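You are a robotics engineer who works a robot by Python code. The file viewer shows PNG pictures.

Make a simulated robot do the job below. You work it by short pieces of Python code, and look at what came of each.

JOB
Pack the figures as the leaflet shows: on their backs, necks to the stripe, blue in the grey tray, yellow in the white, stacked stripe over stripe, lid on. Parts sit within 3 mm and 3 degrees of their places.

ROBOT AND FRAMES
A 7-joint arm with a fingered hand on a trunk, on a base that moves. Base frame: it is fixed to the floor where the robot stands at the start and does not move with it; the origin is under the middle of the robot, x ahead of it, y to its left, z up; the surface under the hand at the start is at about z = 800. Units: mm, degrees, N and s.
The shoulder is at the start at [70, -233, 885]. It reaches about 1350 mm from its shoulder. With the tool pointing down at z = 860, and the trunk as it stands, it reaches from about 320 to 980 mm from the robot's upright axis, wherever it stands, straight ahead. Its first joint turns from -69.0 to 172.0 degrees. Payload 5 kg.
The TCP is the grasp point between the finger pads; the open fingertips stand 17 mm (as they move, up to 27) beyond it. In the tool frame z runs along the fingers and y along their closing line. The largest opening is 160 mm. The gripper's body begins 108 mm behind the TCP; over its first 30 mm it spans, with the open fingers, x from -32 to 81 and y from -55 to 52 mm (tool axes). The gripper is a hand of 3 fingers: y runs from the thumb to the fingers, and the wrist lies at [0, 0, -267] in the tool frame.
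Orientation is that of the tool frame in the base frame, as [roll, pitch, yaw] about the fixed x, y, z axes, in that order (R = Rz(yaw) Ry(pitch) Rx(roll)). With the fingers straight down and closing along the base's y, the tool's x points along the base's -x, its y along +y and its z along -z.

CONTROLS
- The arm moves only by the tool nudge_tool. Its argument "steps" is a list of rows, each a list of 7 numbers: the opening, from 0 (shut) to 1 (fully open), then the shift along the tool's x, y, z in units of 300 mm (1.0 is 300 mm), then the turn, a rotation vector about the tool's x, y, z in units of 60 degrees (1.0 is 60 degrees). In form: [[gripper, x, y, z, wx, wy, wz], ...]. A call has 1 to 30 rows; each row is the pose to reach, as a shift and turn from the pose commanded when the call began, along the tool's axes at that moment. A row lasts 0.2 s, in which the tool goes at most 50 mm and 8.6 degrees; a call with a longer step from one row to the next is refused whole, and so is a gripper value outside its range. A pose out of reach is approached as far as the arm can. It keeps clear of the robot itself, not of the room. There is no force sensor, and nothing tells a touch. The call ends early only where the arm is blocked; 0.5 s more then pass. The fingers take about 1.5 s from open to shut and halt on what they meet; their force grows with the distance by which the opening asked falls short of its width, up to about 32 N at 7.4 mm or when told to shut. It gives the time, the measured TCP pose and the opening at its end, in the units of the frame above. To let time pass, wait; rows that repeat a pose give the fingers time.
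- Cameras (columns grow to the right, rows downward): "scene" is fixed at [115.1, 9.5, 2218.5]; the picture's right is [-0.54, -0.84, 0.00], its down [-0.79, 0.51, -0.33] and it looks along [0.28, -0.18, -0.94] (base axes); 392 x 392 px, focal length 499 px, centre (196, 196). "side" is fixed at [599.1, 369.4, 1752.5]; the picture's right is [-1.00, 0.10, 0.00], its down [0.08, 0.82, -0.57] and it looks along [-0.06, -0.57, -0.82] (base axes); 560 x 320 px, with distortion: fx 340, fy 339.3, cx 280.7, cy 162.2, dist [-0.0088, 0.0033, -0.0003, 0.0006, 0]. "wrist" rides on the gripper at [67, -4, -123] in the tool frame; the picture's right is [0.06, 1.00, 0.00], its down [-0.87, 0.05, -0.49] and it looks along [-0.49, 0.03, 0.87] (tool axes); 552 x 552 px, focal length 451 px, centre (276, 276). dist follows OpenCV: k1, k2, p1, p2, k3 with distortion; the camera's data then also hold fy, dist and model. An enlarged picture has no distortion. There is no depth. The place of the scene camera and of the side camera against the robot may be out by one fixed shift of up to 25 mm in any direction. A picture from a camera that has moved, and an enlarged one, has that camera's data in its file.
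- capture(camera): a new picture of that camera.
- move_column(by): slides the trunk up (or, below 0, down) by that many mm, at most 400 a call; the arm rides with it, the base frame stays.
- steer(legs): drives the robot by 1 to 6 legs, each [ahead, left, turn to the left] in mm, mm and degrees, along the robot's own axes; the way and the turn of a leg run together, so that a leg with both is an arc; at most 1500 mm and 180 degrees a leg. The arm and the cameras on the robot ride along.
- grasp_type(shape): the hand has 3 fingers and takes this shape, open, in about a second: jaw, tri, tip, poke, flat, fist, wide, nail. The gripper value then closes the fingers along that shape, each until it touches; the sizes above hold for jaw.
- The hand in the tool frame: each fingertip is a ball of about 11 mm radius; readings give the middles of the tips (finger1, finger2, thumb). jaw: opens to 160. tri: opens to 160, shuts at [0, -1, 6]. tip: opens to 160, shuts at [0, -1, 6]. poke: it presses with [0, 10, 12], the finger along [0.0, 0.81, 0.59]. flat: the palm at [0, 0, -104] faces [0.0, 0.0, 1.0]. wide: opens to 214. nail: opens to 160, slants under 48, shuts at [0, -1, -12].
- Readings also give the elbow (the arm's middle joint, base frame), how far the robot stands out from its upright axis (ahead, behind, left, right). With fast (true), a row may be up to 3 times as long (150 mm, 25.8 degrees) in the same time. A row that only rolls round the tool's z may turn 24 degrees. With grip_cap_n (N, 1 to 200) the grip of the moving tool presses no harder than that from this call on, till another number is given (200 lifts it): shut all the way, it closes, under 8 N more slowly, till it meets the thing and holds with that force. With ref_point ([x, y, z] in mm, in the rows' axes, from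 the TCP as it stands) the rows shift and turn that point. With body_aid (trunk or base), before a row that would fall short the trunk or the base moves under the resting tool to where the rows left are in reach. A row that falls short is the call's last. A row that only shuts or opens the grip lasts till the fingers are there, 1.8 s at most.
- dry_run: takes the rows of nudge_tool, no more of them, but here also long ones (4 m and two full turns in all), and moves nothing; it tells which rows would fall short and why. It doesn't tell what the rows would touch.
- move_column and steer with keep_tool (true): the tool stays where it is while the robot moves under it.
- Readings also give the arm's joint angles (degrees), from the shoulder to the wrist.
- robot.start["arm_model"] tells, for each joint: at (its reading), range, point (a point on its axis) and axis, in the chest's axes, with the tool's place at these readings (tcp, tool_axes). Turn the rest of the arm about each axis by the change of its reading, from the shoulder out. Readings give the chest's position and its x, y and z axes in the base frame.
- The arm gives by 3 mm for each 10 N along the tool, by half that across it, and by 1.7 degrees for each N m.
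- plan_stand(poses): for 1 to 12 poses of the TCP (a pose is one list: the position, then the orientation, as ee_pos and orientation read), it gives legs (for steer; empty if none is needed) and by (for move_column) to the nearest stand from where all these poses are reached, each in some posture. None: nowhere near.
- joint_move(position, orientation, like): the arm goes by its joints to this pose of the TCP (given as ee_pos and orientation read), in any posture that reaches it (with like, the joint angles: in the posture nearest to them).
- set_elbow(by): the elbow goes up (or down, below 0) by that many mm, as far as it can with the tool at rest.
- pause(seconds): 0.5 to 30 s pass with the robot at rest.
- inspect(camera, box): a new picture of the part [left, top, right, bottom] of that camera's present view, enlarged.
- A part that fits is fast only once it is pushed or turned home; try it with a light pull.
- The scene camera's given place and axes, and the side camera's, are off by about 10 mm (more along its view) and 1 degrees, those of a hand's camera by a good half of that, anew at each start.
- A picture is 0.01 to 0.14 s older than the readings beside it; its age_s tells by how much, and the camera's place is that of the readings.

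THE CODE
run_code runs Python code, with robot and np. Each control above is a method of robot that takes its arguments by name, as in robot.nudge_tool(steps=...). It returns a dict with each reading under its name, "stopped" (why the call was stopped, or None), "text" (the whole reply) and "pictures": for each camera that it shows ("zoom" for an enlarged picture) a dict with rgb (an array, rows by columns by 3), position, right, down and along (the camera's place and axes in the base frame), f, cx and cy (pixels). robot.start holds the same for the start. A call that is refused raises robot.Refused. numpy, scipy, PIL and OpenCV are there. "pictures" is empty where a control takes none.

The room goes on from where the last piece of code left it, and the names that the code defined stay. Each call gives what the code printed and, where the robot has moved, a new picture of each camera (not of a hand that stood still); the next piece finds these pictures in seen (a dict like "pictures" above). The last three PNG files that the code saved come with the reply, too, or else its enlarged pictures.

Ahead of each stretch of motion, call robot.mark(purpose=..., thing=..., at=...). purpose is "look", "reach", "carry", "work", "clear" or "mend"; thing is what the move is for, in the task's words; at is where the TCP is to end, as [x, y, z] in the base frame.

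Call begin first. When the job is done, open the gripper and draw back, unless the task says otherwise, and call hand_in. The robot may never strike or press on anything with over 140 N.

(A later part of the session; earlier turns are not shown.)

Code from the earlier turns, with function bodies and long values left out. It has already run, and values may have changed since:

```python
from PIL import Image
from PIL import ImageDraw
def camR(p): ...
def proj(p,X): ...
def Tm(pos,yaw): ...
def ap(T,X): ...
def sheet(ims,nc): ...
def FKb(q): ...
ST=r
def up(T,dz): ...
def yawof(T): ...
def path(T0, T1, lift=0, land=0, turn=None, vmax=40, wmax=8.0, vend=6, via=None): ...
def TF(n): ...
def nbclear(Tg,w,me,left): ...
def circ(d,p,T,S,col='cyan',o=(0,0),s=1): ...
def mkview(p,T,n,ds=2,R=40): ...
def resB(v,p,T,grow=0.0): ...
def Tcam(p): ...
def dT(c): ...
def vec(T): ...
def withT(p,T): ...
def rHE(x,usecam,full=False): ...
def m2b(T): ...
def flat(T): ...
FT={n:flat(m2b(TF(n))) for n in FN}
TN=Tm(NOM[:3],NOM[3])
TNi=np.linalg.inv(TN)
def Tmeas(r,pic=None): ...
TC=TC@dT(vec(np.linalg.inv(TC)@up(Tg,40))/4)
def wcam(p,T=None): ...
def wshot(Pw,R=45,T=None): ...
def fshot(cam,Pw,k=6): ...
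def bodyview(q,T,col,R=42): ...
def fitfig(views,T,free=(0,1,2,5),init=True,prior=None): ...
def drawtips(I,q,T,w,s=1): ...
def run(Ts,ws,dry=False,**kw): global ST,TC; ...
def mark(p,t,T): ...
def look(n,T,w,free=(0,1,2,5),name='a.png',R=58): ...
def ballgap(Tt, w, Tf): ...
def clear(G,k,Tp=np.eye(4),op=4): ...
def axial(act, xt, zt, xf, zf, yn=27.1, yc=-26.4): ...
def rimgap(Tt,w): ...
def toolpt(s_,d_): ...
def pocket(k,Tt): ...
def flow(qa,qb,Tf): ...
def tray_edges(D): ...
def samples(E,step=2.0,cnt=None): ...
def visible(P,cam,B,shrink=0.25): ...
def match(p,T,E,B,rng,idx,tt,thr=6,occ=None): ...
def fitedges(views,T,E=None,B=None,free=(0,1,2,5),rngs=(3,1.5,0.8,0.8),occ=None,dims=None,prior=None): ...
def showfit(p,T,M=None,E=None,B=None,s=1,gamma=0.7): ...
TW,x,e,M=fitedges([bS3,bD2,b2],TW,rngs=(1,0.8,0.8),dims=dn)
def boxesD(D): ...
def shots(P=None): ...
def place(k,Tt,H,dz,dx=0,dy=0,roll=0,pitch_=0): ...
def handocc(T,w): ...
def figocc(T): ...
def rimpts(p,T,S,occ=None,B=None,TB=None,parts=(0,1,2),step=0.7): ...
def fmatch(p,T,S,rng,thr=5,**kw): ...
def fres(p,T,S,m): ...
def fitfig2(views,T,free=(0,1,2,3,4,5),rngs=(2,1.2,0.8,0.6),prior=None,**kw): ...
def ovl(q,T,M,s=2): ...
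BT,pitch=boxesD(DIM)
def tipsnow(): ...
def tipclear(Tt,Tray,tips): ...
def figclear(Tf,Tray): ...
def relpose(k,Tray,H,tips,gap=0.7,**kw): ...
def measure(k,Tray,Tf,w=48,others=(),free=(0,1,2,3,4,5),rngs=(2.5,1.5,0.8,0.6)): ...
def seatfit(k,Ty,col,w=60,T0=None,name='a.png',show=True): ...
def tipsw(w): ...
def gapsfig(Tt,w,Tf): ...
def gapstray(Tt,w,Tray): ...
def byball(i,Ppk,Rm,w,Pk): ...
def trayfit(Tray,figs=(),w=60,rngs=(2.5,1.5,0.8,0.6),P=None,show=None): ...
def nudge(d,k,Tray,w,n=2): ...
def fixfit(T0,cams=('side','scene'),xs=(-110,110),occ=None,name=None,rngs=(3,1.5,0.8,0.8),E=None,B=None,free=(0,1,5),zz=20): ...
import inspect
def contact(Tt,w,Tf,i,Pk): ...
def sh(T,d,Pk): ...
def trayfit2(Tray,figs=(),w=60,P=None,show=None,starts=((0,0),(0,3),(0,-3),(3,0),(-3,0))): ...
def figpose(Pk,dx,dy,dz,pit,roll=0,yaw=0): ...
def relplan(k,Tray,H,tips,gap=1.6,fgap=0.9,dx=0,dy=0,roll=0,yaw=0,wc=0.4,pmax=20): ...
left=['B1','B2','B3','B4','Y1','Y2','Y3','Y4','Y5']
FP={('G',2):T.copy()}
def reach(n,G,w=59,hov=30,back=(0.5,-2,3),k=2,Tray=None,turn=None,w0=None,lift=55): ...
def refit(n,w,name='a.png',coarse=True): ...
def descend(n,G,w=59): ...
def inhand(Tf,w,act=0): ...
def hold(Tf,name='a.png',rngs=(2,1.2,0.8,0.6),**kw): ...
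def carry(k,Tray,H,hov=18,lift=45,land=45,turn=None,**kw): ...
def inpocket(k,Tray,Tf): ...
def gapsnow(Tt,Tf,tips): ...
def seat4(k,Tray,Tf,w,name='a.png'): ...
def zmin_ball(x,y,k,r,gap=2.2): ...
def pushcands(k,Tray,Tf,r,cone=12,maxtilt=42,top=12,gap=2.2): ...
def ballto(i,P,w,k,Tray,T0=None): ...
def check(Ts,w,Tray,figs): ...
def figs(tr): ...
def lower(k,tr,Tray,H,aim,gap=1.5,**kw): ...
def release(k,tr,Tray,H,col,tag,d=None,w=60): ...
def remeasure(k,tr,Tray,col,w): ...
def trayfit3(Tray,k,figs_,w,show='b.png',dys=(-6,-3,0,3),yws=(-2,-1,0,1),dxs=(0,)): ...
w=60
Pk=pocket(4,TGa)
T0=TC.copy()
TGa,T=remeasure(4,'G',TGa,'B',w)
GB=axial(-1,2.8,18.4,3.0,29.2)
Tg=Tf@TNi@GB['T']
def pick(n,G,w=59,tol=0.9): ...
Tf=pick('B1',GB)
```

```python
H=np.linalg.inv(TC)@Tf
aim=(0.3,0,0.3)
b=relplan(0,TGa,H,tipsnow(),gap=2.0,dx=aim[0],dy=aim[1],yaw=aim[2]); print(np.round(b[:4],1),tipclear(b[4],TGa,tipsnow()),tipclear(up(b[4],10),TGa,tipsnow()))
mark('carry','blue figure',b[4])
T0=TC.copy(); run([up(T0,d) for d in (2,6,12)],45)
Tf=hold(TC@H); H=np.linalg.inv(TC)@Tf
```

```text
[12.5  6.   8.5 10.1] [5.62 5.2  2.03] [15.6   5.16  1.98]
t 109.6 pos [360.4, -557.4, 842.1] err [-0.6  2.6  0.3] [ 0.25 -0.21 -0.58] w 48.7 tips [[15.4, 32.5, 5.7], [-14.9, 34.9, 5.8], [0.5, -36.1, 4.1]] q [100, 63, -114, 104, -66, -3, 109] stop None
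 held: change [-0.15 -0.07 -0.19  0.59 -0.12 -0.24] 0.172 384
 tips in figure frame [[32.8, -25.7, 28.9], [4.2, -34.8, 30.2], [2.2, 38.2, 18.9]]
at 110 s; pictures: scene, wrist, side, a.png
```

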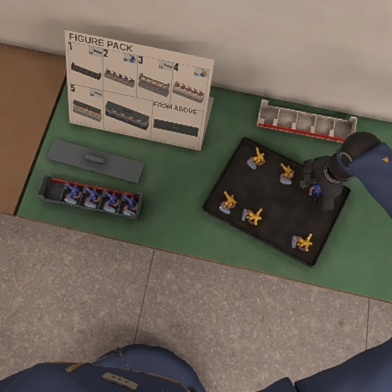

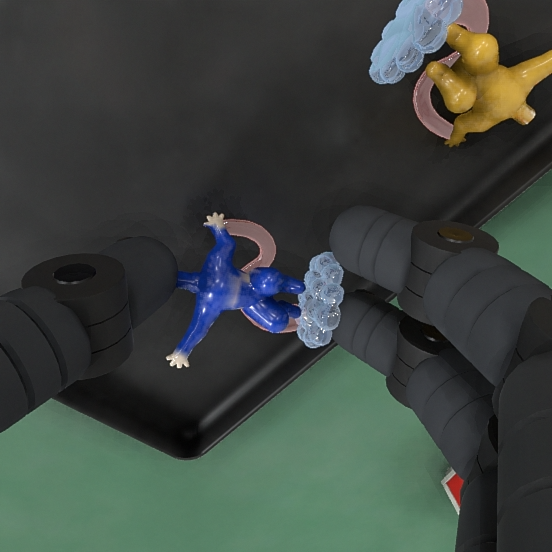

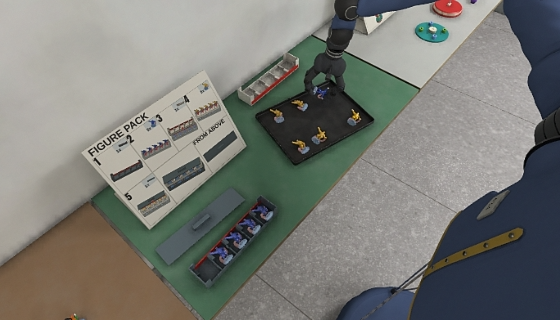

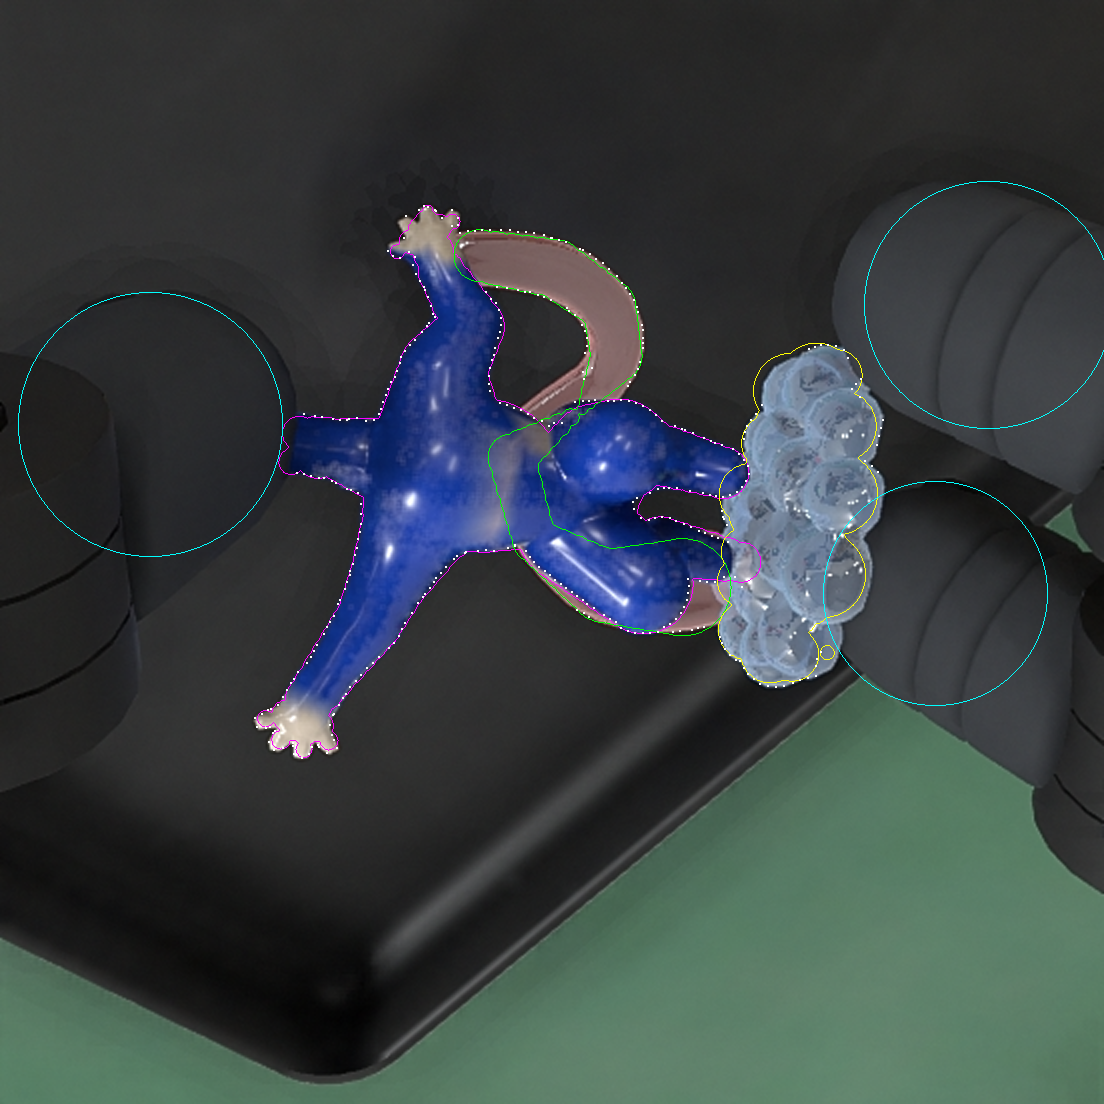

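```python
aim=(1.0,0,0)
b=relplan(0,TGa,H,tipsnow(),gap=2.0,dx=aim[0],dy=aim[1],yaw=aim[2]); print(np.round(b[:4],1),tipclear(b[4],TGa,tipsnow()),tipclear(up(b[4],10),TGa,tipsnow()),figclear(b[5],TGa))
run(path(TC,up(b[4],28),lift=55,land=35,vmax=38,vend=5,turn=167),45)
TGa=trayfit2(TGa,[TC@H]+figs('G'),ST['width'],show='b.png')
Tf=hold(TC@H); H=np.linalg.inv(TC)@Tf; print(' hover',inpocket(0,TGa,Tf))
```

```text
[ 8.2 10.   5.1  7.6] [2.02 2.65 2.4 ] [12.02  6.43  2.62] 2.4088791825457925
t 115.8 pos [775.0, 72.5, 873.9] err [-1.   2.5 -1.5] [ 0.21  0.27 -0.15] w 48.7 tips [[15.4, 32.5, 5.7], [-14.9, 34.9, 5.8], [0.5, -36.1, 4.1]] q [104, -9, -112, 93, -65, 12, 2] stop None
 tray [ 0.45 -1.04  0.06 -0.28 -0.35  0.25] 0.05 [563, 488, 563, 476, 443]
 held: change [-0.32 -0.2  -0.39 -0.07 -0.67  0.09] 0.193 379
 tips in figure frame [[33.3, -25.6, 28.8], [4.6, -34.7, 30.4], [2.6, 38.3, 19.4]]
 hover [ 0.38  1.3  33.58 10.11 -0.34 -0.25]
at 116 s; pictures: scene, wrist, side, b.png, a.png
```

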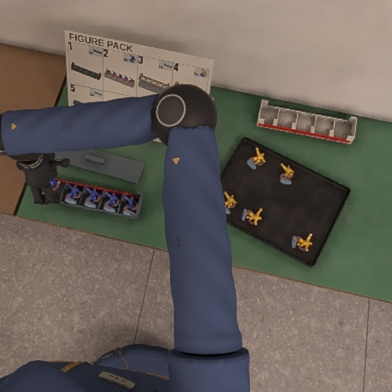

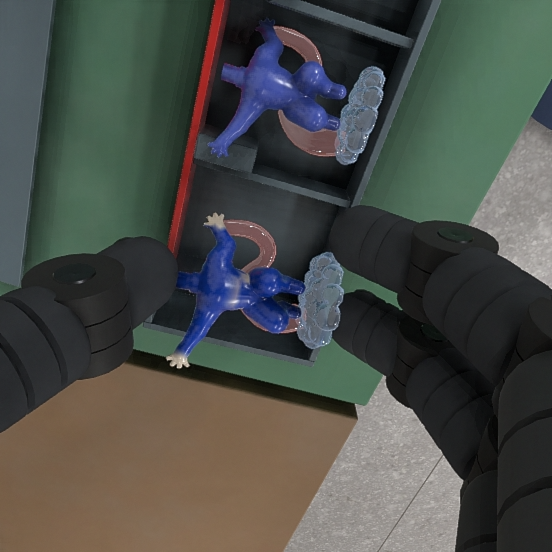

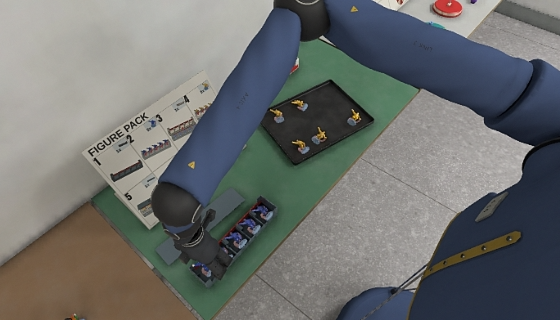

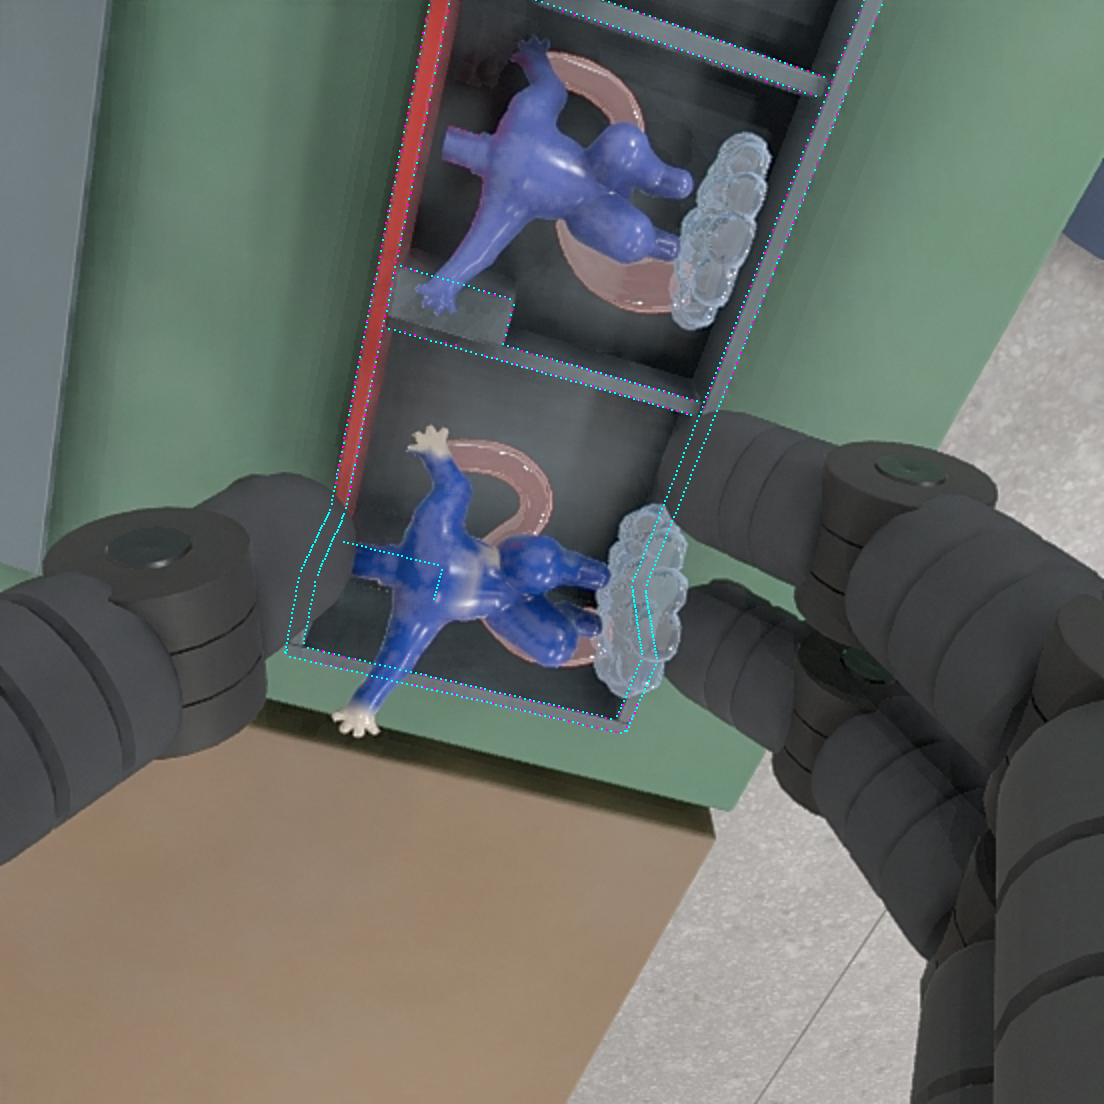

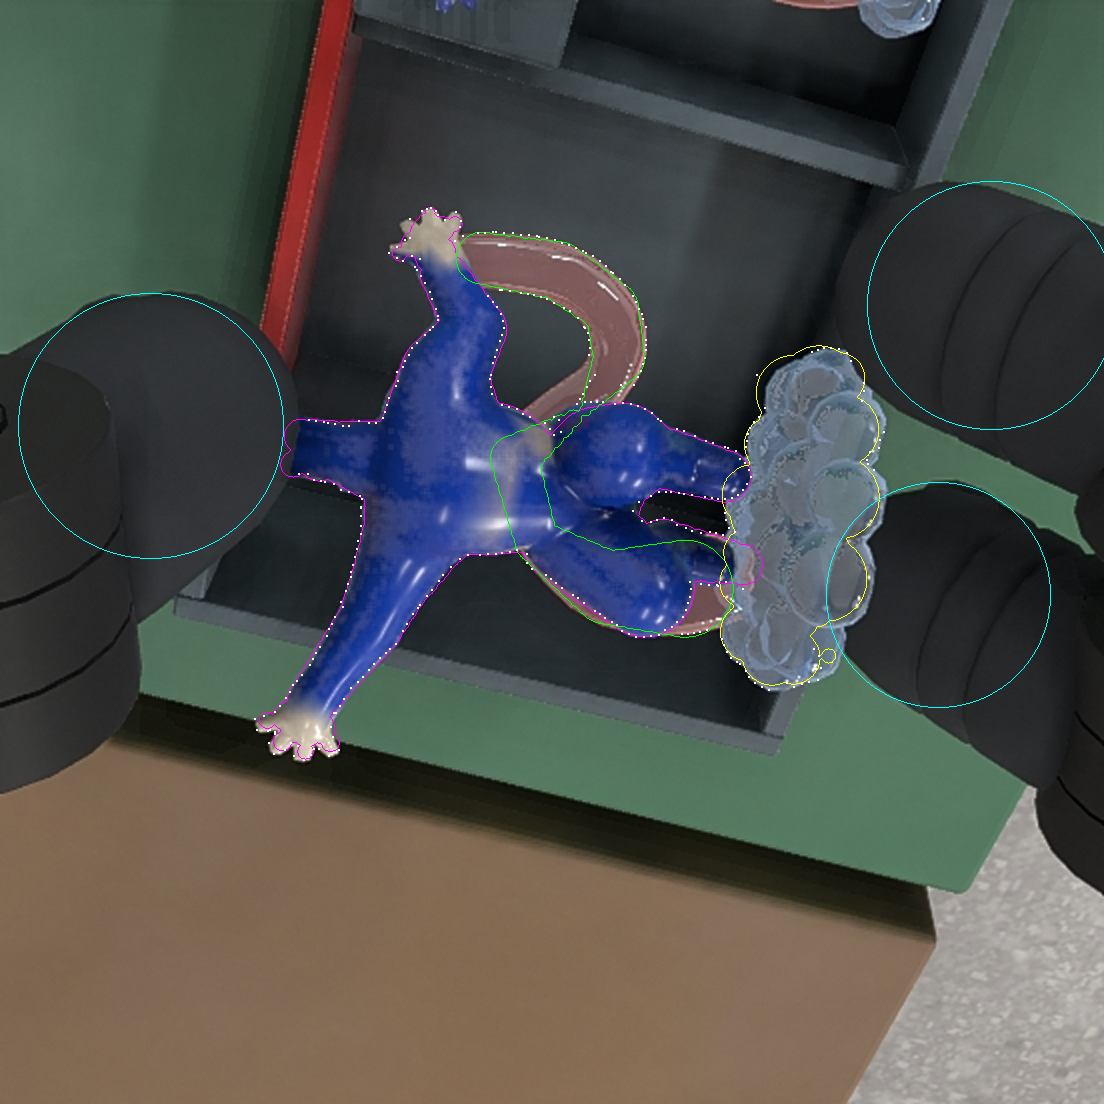

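```python
b=relplan(0,TGa,H,tipsnow(),gap=2.0,dx=0.8,dy=0,yaw=0); print(np.round(b[:4],1),tipclear(b[4],TGa,tipsnow()),tipclear(up(b[4],8),TGa,tipsnow()),figclear(b[5],TGa),gapsnow(b[4],FP[('G',1)],tipsnow()))
run(path(TC,b[4],land=22,vmax=9,vend=4),45)
TGa=trayfit2(TGa,[TC@H]+figs('G'),ST['width'],starts=((0,0),))
Tf=hold(TC@H); H=np.linalg.inv(TC)@Tf
print(' at',inpocket(0,TGa,Tf),tipclear(TC,TGa,tipsnow()),figclear(Tf,TGa),ap(np.linalg.inv(pocket(0,TGa))@TC,tipsnow()).round(1))
```

```text
[8.3 9.  5.3 7.6] [2.32 3.18 2.11] [10.32  6.59  2.98] 2.5557083766780657 [ 3.77 31.61 21.27]
t 117.0 pos [771.9, 72.0, 843.3] err [-3.2  1.8 -3.6] [ 0.02  0.43 -0.28] w 48.7 tips [[15.4, 32.5, 5.7], [-14.9, 34.9, 5.8], [0.5, -36.1, 4.1]] q [102, -9, -114, 92, -64, 11, 1] stop None
 tray [-0.42 -0.67  0.26  0.01  0.13 -0.28] 0.06 [587]
 held: change [ 0.19  0.17  0.44 -0.08  0.33 -0.14] 0.161 380
 tips in figure frame [[33.0, -25.7, 28.5], [4.4, -34.8, 30.0], [2.3, 38.2, 19.0]]
 at [1.39 0.18 5.56 8.95 0.24 0.17] [1.88 2.66 1.6 ] 2.8557855160760974 [[ 34.5 -28.9  33.4]
 [  5.9 -38.2  33.5]
 [  3.6  35.6  34. ]]
at 117 s; pictures: scene, wrist, side, a.png
```

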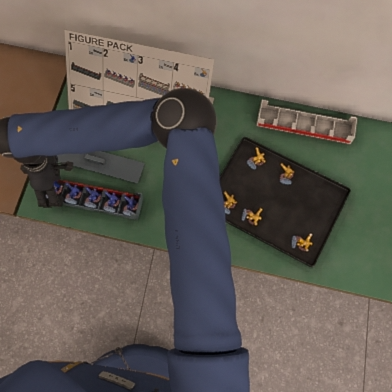

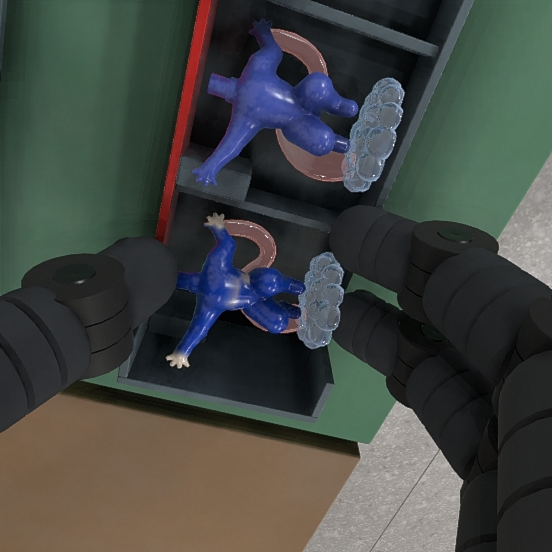

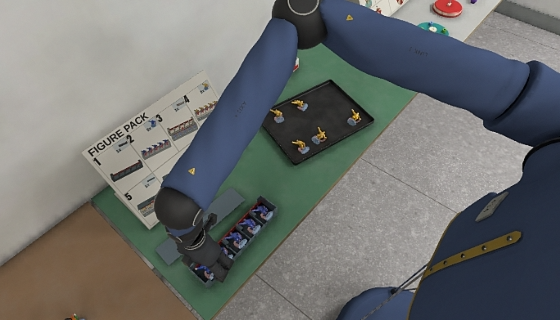

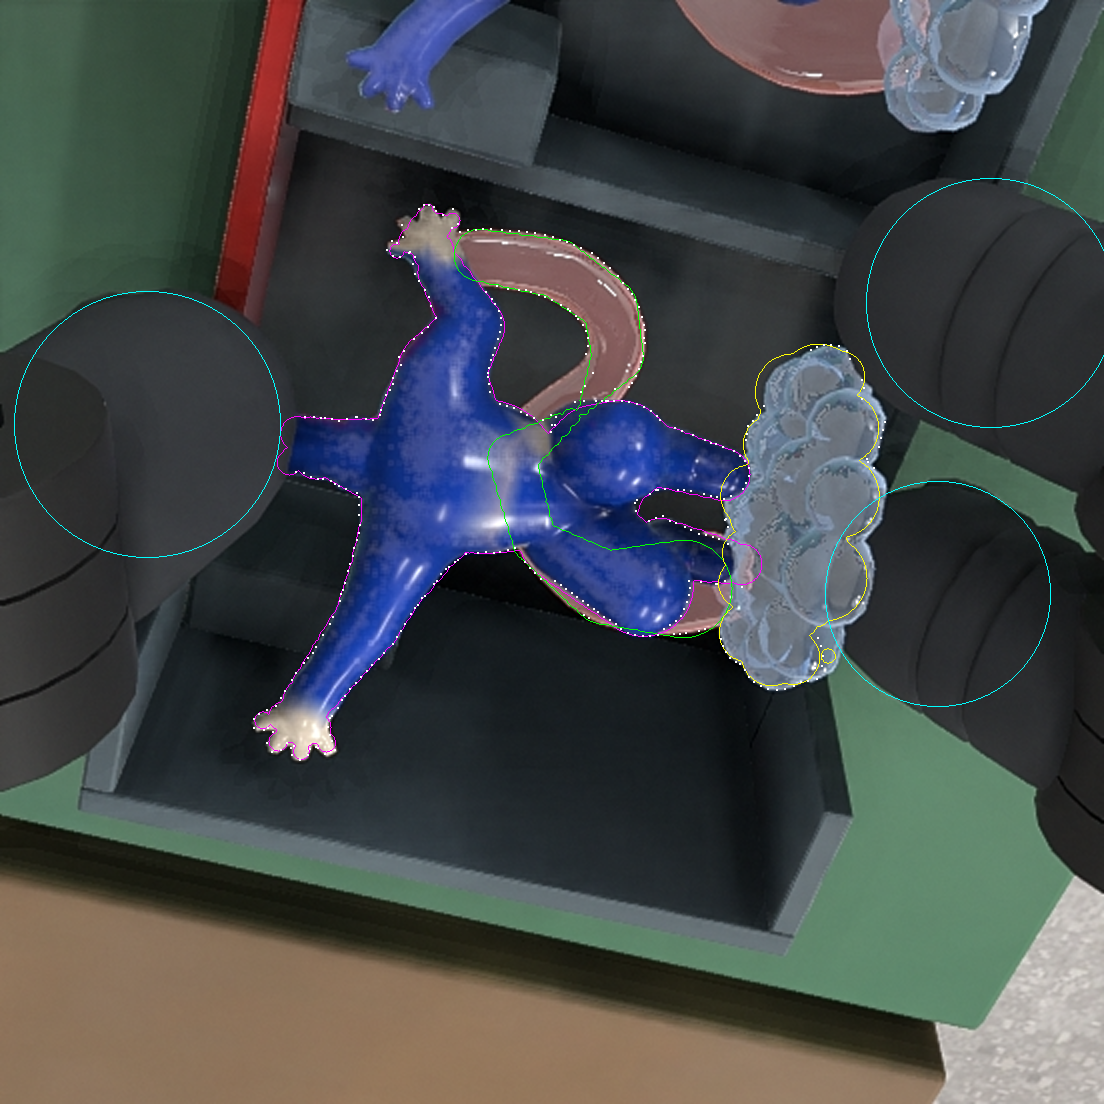

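```python
TGa,T=release(0,'G',TGa,H,'B','B')
```

```text
release at [1.39 0.18 5.56 8.95 0.24 0.17] [1.88 2.66 1.6 ]
t 118.2 pos [772.1, 72.5, 843.3] err [-3.   2.3 -3.6] [ 0.22  0.33 -0.48] w 59.8 tips [[15.2, 40.2, 5.9], [-14.8, 40.3, 5.8], [0.7, -41.0, 4.2]] q [102, -9, -114, 92, -64, 11, 1] stop None
 tray [ 0.34 -0.11  0.39 -0.09  0.01  0.05] 0.06 [674]
 pocket 0 (0, 1, 2, 3, 4, 5) [ 4.44  3.99  0.24 -0.91 -0.09  1.16] 0.164 390
 pocket 0 (0, 1, 2, 5) [ 4.4   3.99  0.12 -0.   -0.    0.71] 0.183 397
 pocket 0 (0, 1, 5) [ 4.67  4.01  0.65 -0.   -0.    0.72] 0.183 389
 base landed [ 4.65  3.94  0.14 -0.   -0.    0.72] centre [ 4.41  3.97  0.14 -0.   -0.    0.72]
at 118 s; pictures: scene, wrist, side, a.png
```

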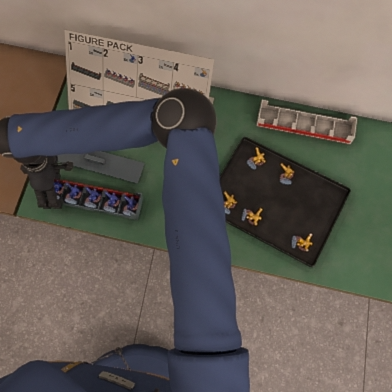

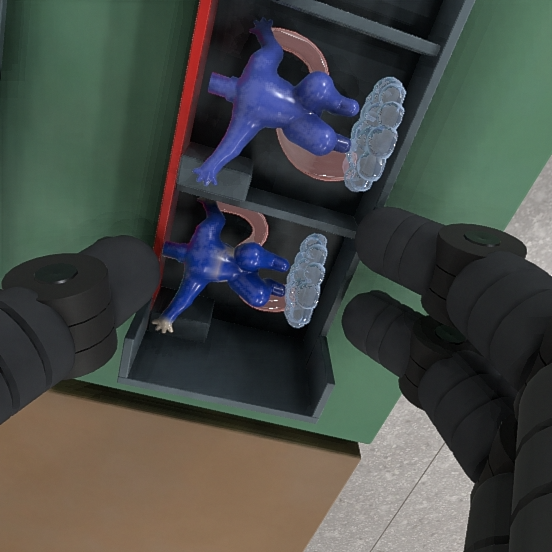

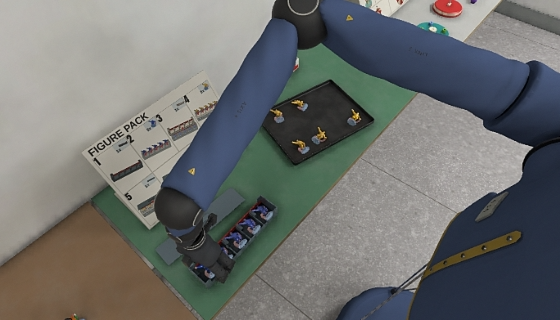

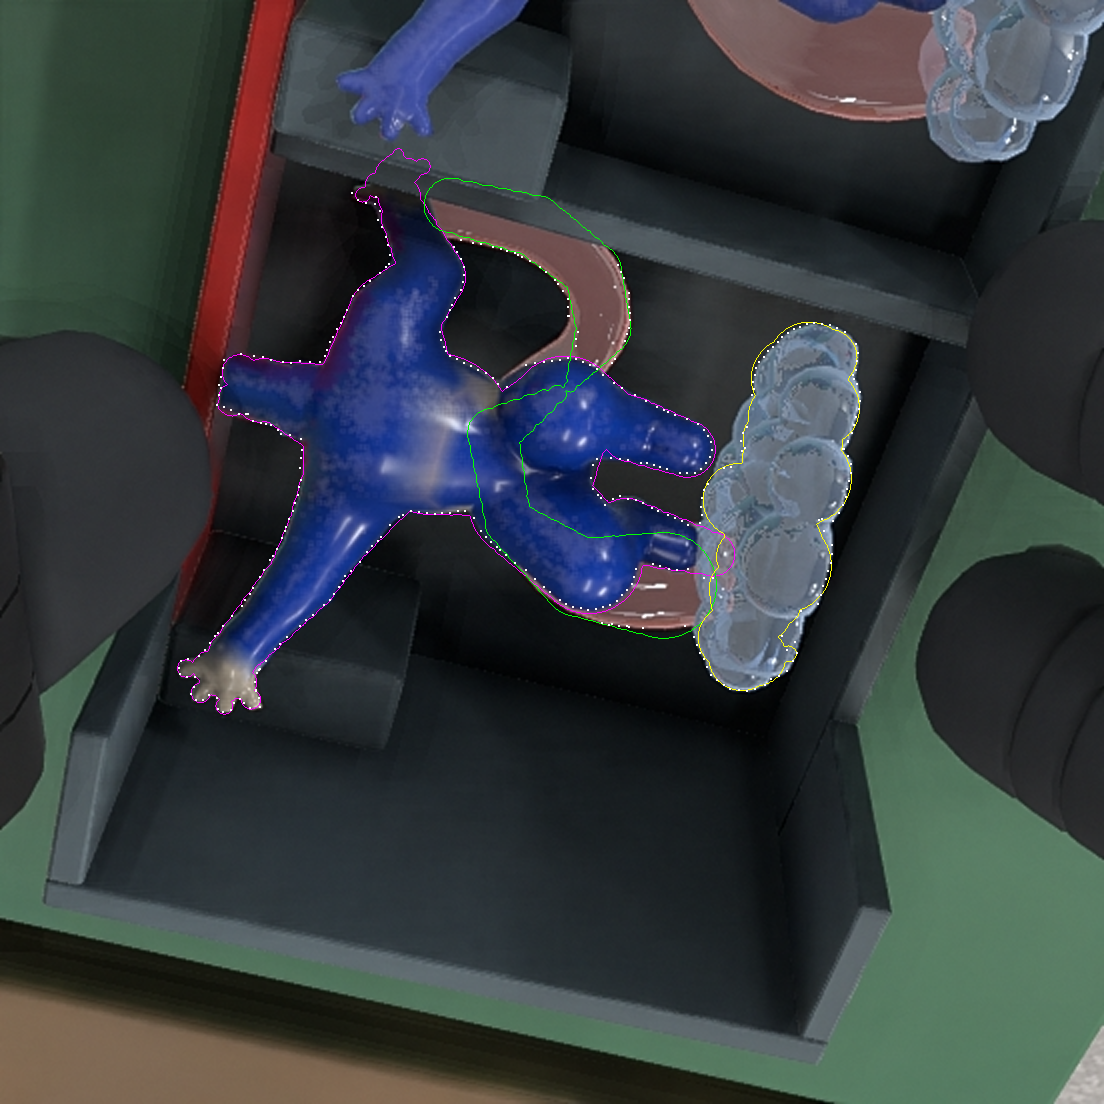

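```python
c12=pushcands(0,TGa,T,12,top=14,gap=2.4,cone=14,maxtilt=45)
print(ap(np.linalg.inv(pocket(0,TGa))@TC,tipsw(60)))
```

```text
error now [4.41 3.97 0.72]
0.79 ball [23.  13.  35.6] u [-4.19 -4.24] left [ 0.14 -0.15  0.02] n [-0.47 -0.62 -0.63] da -9 p [17.4  5.5 28. ]
0.82 ball [24.  12.  34.7] u [-4.23 -4.15] left [ 0.09 -0.   -0.31] n [-0.54 -0.59 -0.6 ] da -5 p [17.5  5.  27.5]
0.82 ball [23.  13.  34.2] u [-4.16 -4.25] left [ 0.17 -0.13 -0.17] n [-0.49 -0.66 -0.57] da -9 p [17.1  5.1 27.3]
0.83 ball [24.  10.  36.1] u [-4.37 -3.99] left [-0.04  0.16 -0.32] n [-0.55 -0.47 -0.69] da 0 p [17.4  4.4 27.8]
0.93 ball [25.  11.  35.2] u [-4.28 -4.04] left [ 0.03  0.15 -0.48] n [-0.59 -0.52 -0.62] da 0 p [17.9  4.8 27.8]
1.01 ball [25.   9.  36.6] u [-4.52 -3.83] left [-0.19  0.32 -0.26] n [-0.59 -0.4  -0.7 ] da 5 p [17.9  4.3 28.2]
1.13 ball [22.  14.  34.9] u [-4.14 -4.29] left [ 0.22 -0.26  0.31] n [-0.41 -0.69 -0.6 ] da -14 p [17.1  5.7 27.8]
1.2 ball [22.  15.  33.5] u [-3.87 -4.47] left [ 0.44 -0.34 -0.23] n [-0.41 -0.75 -0.51] da -14 p [17.   6.  27.3]
1.21 ball [26.   8.  35.5] u [-4.64 -3.67] left [-0.29  0.48 -0.24] n [-0.67 -0.35 -0.66] da 9 p [17.9  3.9 27.7]
1.26 ball [25.  10.  35.2] u [-4.69 -3.61] left [-0.29  0.36  0.66] n [-0.61 -0.47 -0.64] da 0 p [17.7  4.4 27.6]
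1.35 ball [26.   9.  35.6] u [-4.78 -3.5 ] left [-0.39  0.5   0.53] n [-0.66 -0.4  -0.64] da 5 p [18.1  4.2 27.9]
1.36 ball [24.  11.  36.1] u [-4.58 -3.75] left [-0.17  0.22  0.73] n [-0.53 -0.51 -0.67] da -5 p [17.6  4.8 28.1]
1.39 ball [23.  12.  35.6] u [-4.46 -3.9 ] left [-0.06  0.06  0.72] n [-0.48 -0.59 -0.65] da -9 p [17.2  5.  27.8]
1.44 ball [23.  14.  34.2] u [-3.78 -4.39] left [ 0.49 -0.18 -0.69] n [-0.47 -0.69 -0.55] da -9 p [17.4  5.7 27.6]
[[ 35.87 -35.83  32.95]
 [  6.7  -42.83  33.04]
 [  2.05  40.8   33.63]]
at 118 s; pictures: none, as the robot has not moved
```

```python
w=60
pts=((3,40,38),(10,32,43),(20,19,42),(23.5,15,37.5),(23.5,13.6,35),(22.6,11.8,34.8),(21.2,10.4,34.8),(20.2,9.4,34.8))
Ts=[ballto(2,p,w,0,TGa) for p in pts]
check(Ts,w,TGa,[FP[('G',1)]]); check(Ts,w,TGa,[FP[('G',0)]])
assert min(gapstray(t,w,TGa).min() for t in Ts)>2.4 and min(gapsfig(t,w,FP[('G',1)]).min() for t in Ts)>1.5
mark('work','blue figure (centre it in its pocket)',Ts[-1])
run(Ts,w)
TGa,T=remeasure(0,'G',TGa,'B',w)
```

```text
[[-79.0, -37.0, 37.0], [-108.0, -44.0, 37.0], [-113.0, 40.0, 38.0]] tray [6.  8.5 3.8] figs [ 9.2 33.7 23.7]
[[-72.0, -45.0, 42.0], [-101.0, -52.0, 42.0], [-106.0, 32.0, 43.0]] tray [13.3 17.1  9.4] figs [14.8 34.5 16.2]
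[[-62.0, -58.0, 41.0], [-91.0, -65.0, 41.0], [-96.0, 19.0, 42.0]] tray [20.5 26.1 11.2] figs [24.7 38.3  6. ]
[[-59.0, -62.0, 37.0], [-88.0, -69.0, 37.0], [-93.0, 15.0, 38.0]] tray [21.1 27.3  5.7] figs [27.4 39.1  2.3]
[[-59.0, -63.0, 34.0], [-88.0, -70.0, 34.0], [-93.0, 14.0, 35.0]] tray [21.1 27.6  3.4] figs [28.4 39.8  2. ]
[[-60.0, -65.0, 34.0], [-89.0, -72.0, 34.0], [-94.0, 12.0, 35.0]] tray [22.7 29.2  3.7] figs [30.2 41.7  3.6]
[[-61.0, -66.0, 34.0], [-90.0, -73.0, 34.0], [-95.0, 10.0, 35.0]] tray [24.  30.6  4.4] figs [31.7 43.5  5.5]
[[-62.0, -67.0, 34.0], [-91.0, -74.0, 34.0], [-96.0, 9.0, 35.0]] tray [24.9 31.5  5. ] figs [32.7 44.8  6.9]
[[-79.0, -37.0, 37.0], [-108.0, -44.0, 37.0], [-113.0, 40.0, 38.0]] tray [6.  8.5 3.8] figs [15.3 11.   6.8]
[[-72.0, -45.0, 42.0], [-101.0, -52.0, 42.0], [-106.0, 32.0, 43.0]] tray [13.3 17.1  9.4] figs [27.  20.7  7.9]
[[-62.0, -58.0, 41.0], [-91.0, -65.0, 41.0], [-96.0, 19.0, 42.0]] tray [20.5 26.1 11.2] figs [41.2 34.5  5.6]
[[-59.0, -62.0, 37.0], [-88.0, -69.0, 37.0], [-93.0, 15.0, 38.0]] tray [21.1 27.3  5.7] figs [44.8 37.8  3.1]
[[-59.0, -63.0, 34.0], [-88.0, -70.0, 34.0], [-93.0, 14.0, 35.0]] tray [21.1 27.6  3.4] figs [45.2 38.7  0.7]
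[[-60.0, -65.0, 34.0], [-89.0, -72.0, 34.0], [-94.0, 12.0, 35.0]] tray [22.7 29.2  3.7] figs [45.9 40.2 -1. ]
[[-61.0, -66.0, 34.0], [-90.0, -73.0, 34.0], [-95.0, 10.0, 35.0]] tray [24.  30.6  4.4] figs [46.2 41.3 -2.4]
[[-62.0, -67.0, 34.0], [-91.0, -74.0, 34.0], [-96.0, 9.0, 35.0]] tray [24.9 31.5  5. ] figs [46.4 42.  -3.4]
t 120.2 pos [739.1, 83.5, 846.6] err [-1.1  3.4 -1.5] [ 0.22  0.33 -0.48] w 60.0 tips [[14.6, 41.5, 6.1], [-14.8, 40.3, 5.8], [0.7, -41.0, 4.2]] q [102, -7, -113, 97, -64, 9, 5] stop None
 tray [-0.37  0.27 -1.36 -0.01  0.07  0.09] 0.06 [733]
 pocket 0 (0, 1, 2, 3, 4, 5) [ 1.43  1.91 -0.81 -1.97 -0.29  1.34] 0.131 217
 pocket 0 (0, 1, 2, 5) [ 1.11  2.09 -1.28 -0.   -0.   -0.32] 0.13 211
 pocket 0 (0, 1, 5) [ 2.42  2.05  0.65 -0.   -0.    0.13] 0.174 215
 centre [ 1.    2.07 -1.44 -0.   -0.   -0.39] gaps [47.95 41.54  1.31] [25.57 32.04  5.81]
at 120 s; pictures: scene, wrist, side, a.png
```

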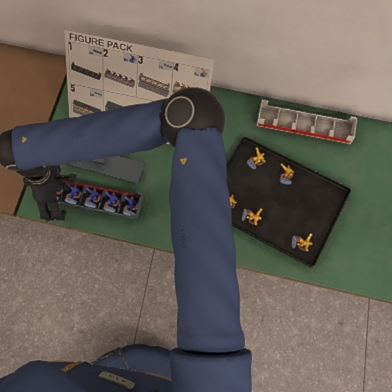

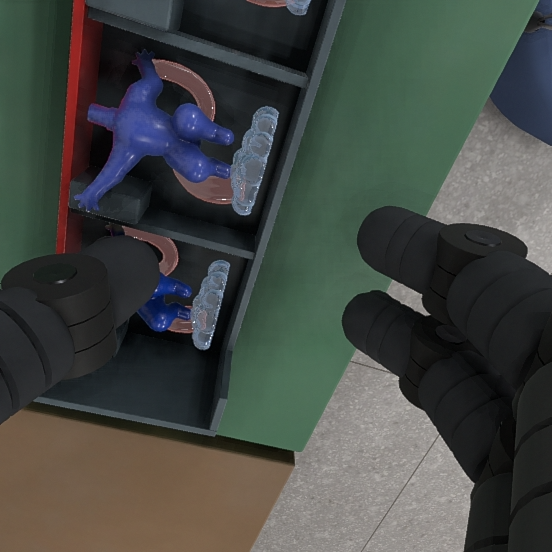

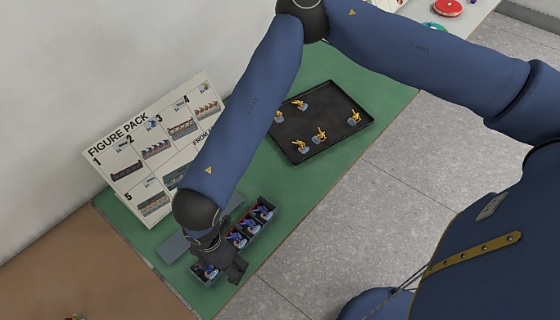

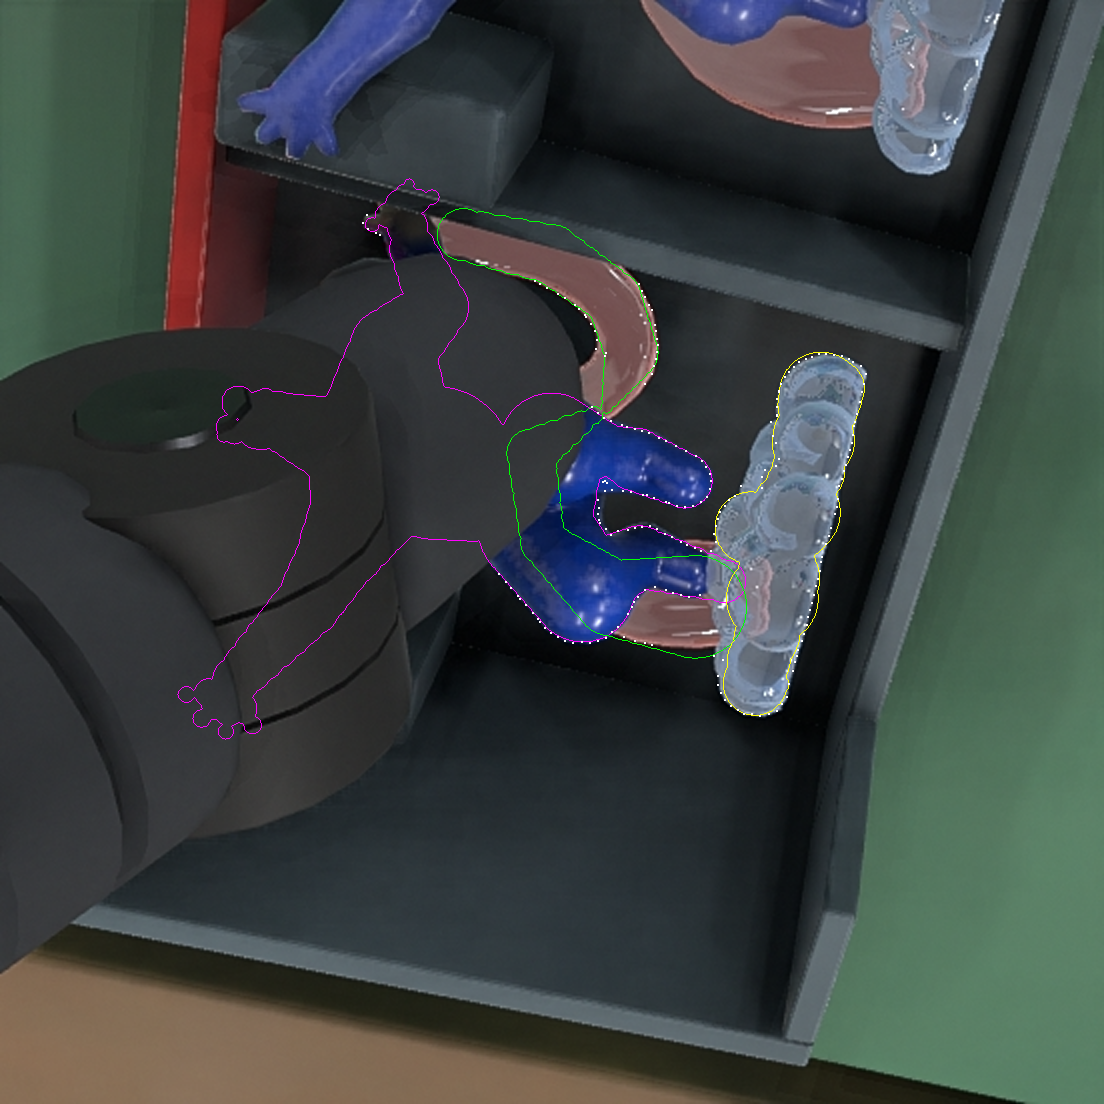

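```python
Pk=pocket(0,TGa); T0=TC.copy()
run([sh(T0,d,Pk) for d in ((-0.9,-1.0,-0.2),(-1.75,-1.95,-0.3))],w)
TGa=trayfit2(TGa,figs('G'),w,starts=((0,0),))
q=wshot(ap(pocket(0,TGa),[0,-3,20]),50); C=Tm([3,-4,17.5],0)
for z in (0,):
    Tn=pocket(0,TGa)@Tm([0.3,0.1,z],0)@TN
    T2,x,e,M=fitfig2([q],Tn,free=(0,1,5),occ=handocc(TC,w),B=BT,TB=TGa,rngs=(1.5,1,0.7,0.6)); print(vec(np.linalg.inv(pocket(0,TGa)@C)@T2@TNi@C),e)
ovl(q,T2,M[0]).save('a.png'); FP[('G',0)]=T2
print(vec(TW))
```

```text
t 120.9 pos [737.8, 84.7, 846.6] err [-2.3  2.  -1.2] [ 0.22  0.33 -0.48] w 60.1 tips [[14.6, 41.5, 6.1], [-14.8, 40.3, 5.8], [-0.2, -41.7, 4.4]] q [102, -8, -113, 97, -64, 9, 5] stop None
 tray [-0.09 -0.42  0.13 -0.01  0.02  0.01] 0.06 [703]
[ 0.22  0.67 -0.    0.    0.   -0.93] 0.1799596858827302
[ 549.23 -677.44  804.6     0.      0.     44.02]
at 121 s; pictures: scene, wrist, side, a.png
```

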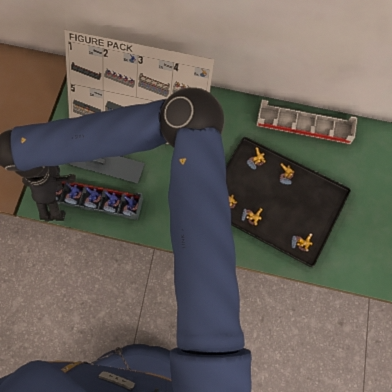

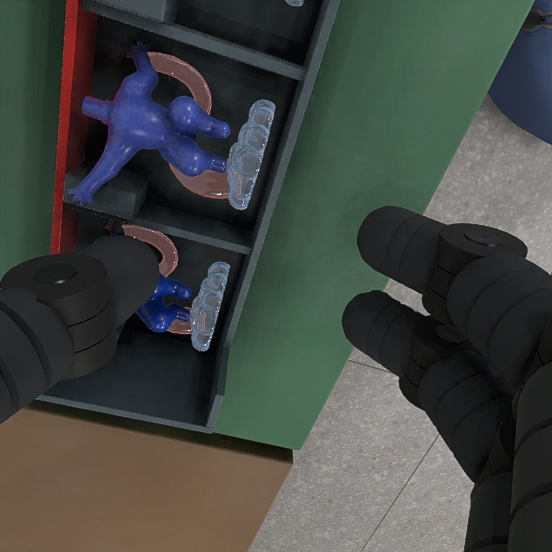

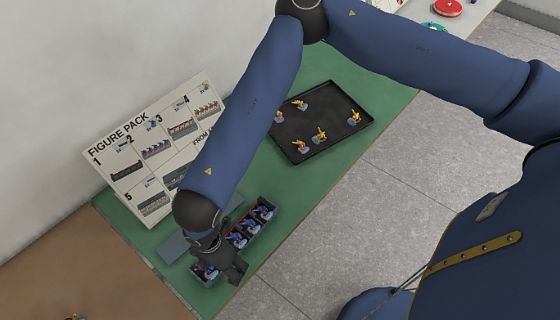

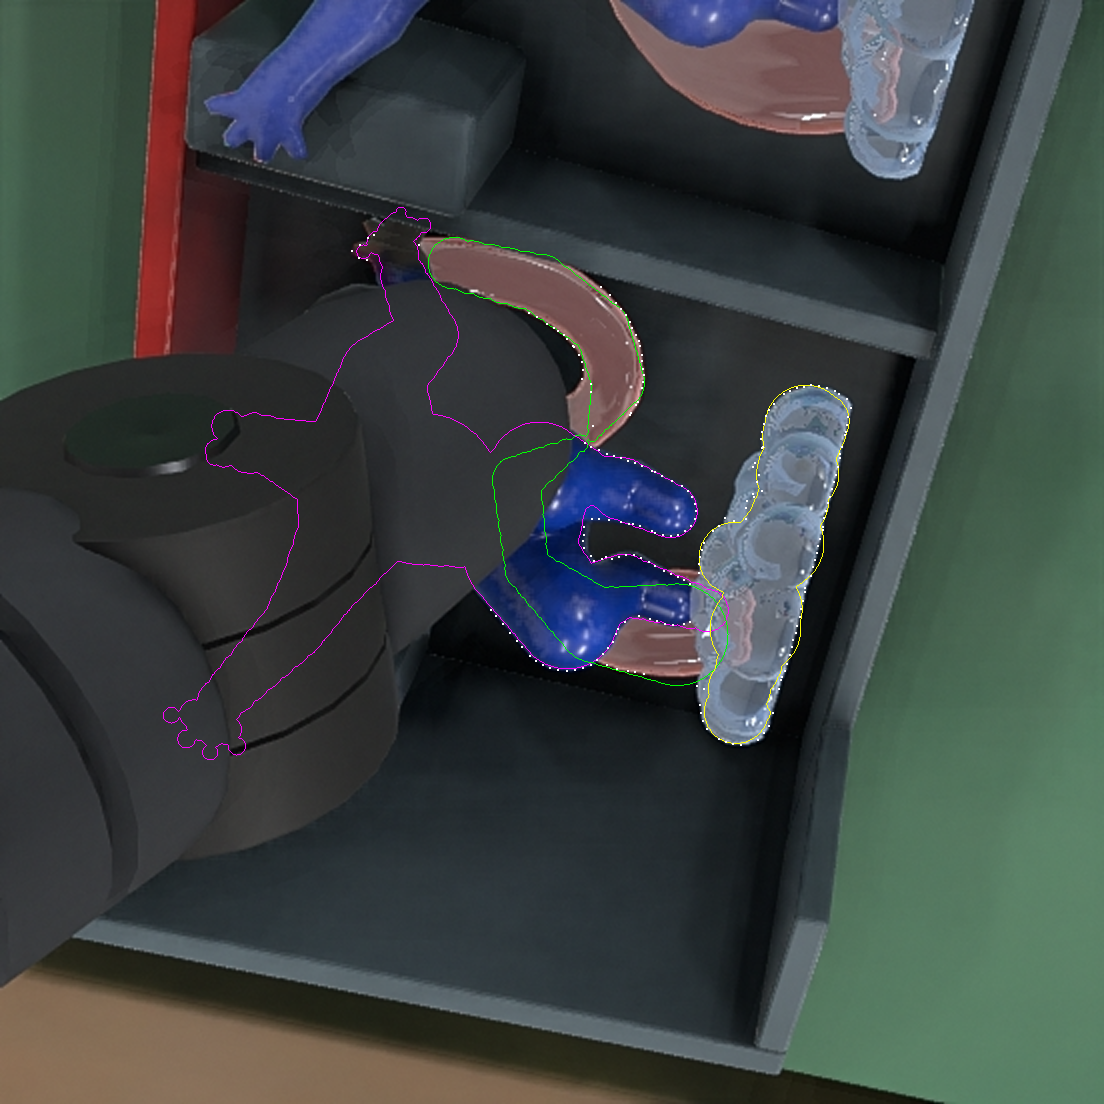

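```python
left.remove('B1')
for dz in (0,2):
    TW2=fixfit(Tm(TW[:3,3]+[0,0,dz],44.02),name='a.png',free=(0,1,2,5),rngs=(4,2.5,1.5,1)); print(vec(TW2))
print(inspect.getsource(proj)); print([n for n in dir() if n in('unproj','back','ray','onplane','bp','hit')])
```

```text
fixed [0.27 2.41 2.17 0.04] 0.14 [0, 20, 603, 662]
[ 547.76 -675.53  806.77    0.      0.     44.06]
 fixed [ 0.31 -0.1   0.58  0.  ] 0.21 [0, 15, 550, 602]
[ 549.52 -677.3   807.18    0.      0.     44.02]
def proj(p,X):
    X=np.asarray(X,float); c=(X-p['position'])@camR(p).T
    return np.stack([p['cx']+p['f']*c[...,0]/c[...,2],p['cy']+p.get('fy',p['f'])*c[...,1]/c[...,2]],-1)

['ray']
at 121 s; pictures: a.png
```

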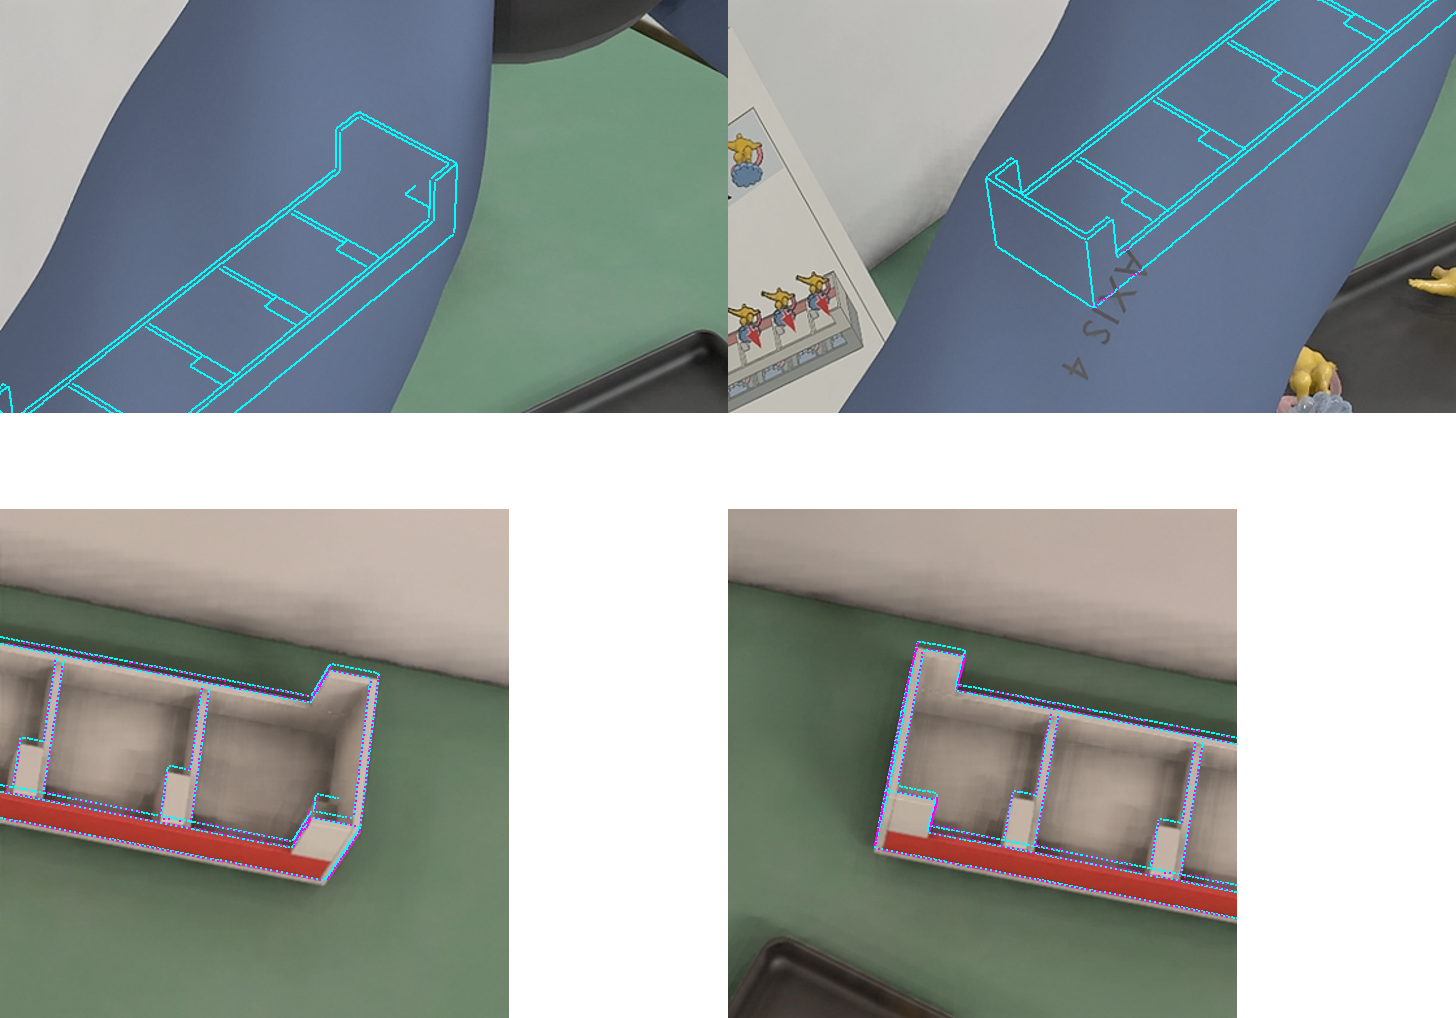

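```python
TW=Tm([547.76,-675.53,806.77],44.06)
for x in (-110,0,110):
    v=fshot('scene',ap(TW,[x,-50,0])); rgb=v['rgb'].astype(float); g=rgb[...,1]-rgb[...,0]
    for u in (60,200,330):
        col=g[:,u-2:u+3].mean(1); j=np.where(col>3)[0][0]
        d=camR(v).T@np.array([(u+.5-v['cx'])/v['f'],(j-v['cy'])/v['f'],1]); P=v['position']+d*(805-v['position'][2])/d[2]
        print(x,u,j,ap(np.linalg.inv(TW),P).round(1))
ims=[]
for cam in ('side','scene'):
    v=fshot(cam,ap(TC,[0,0,-60]),k=5); I=Image.fromarray(v['rgb']); s=2; I=I.resize((I.width*s,I.height*s),Image.BICUBIC); I=I.point(lambda a:255*(a/255)**0.6); d=ImageDraw.Draw(I)
    S=handocc(TC,60); uv=proj(v,S[:,:3]); rr=S[:,3]*v['f']/((S[:,:3]-v['position'])@v['along'])
    for (a,b_),r in zip(uv*s,rr*s): d.ellipse([a-r,b_-r,a+r,b_+r],outline='cyan')
    ims.append(I)
sheet(ims,1).save('a.png')
```

```text
-110 60 137 [-35.8 -73.7  -1.8]
-110 200 166 [-109.8  -72.2   -1.8]
-110 330 192 [-178.   -71.4   -1.8]
0 60 131 [ 76.7 -75.1  -1.8]
0 200 159 [  1.9 -74.2  -1.8]
0 330 185 [-67.  -73.3  -1.8]
110 60 131 [187.2 -77.2  -1.8]
110 200 159 [111.7 -76.2  -1.8]
110 330 186 [ 41.9 -74.8  -1.8]
at 121 s; pictures: a.png
```

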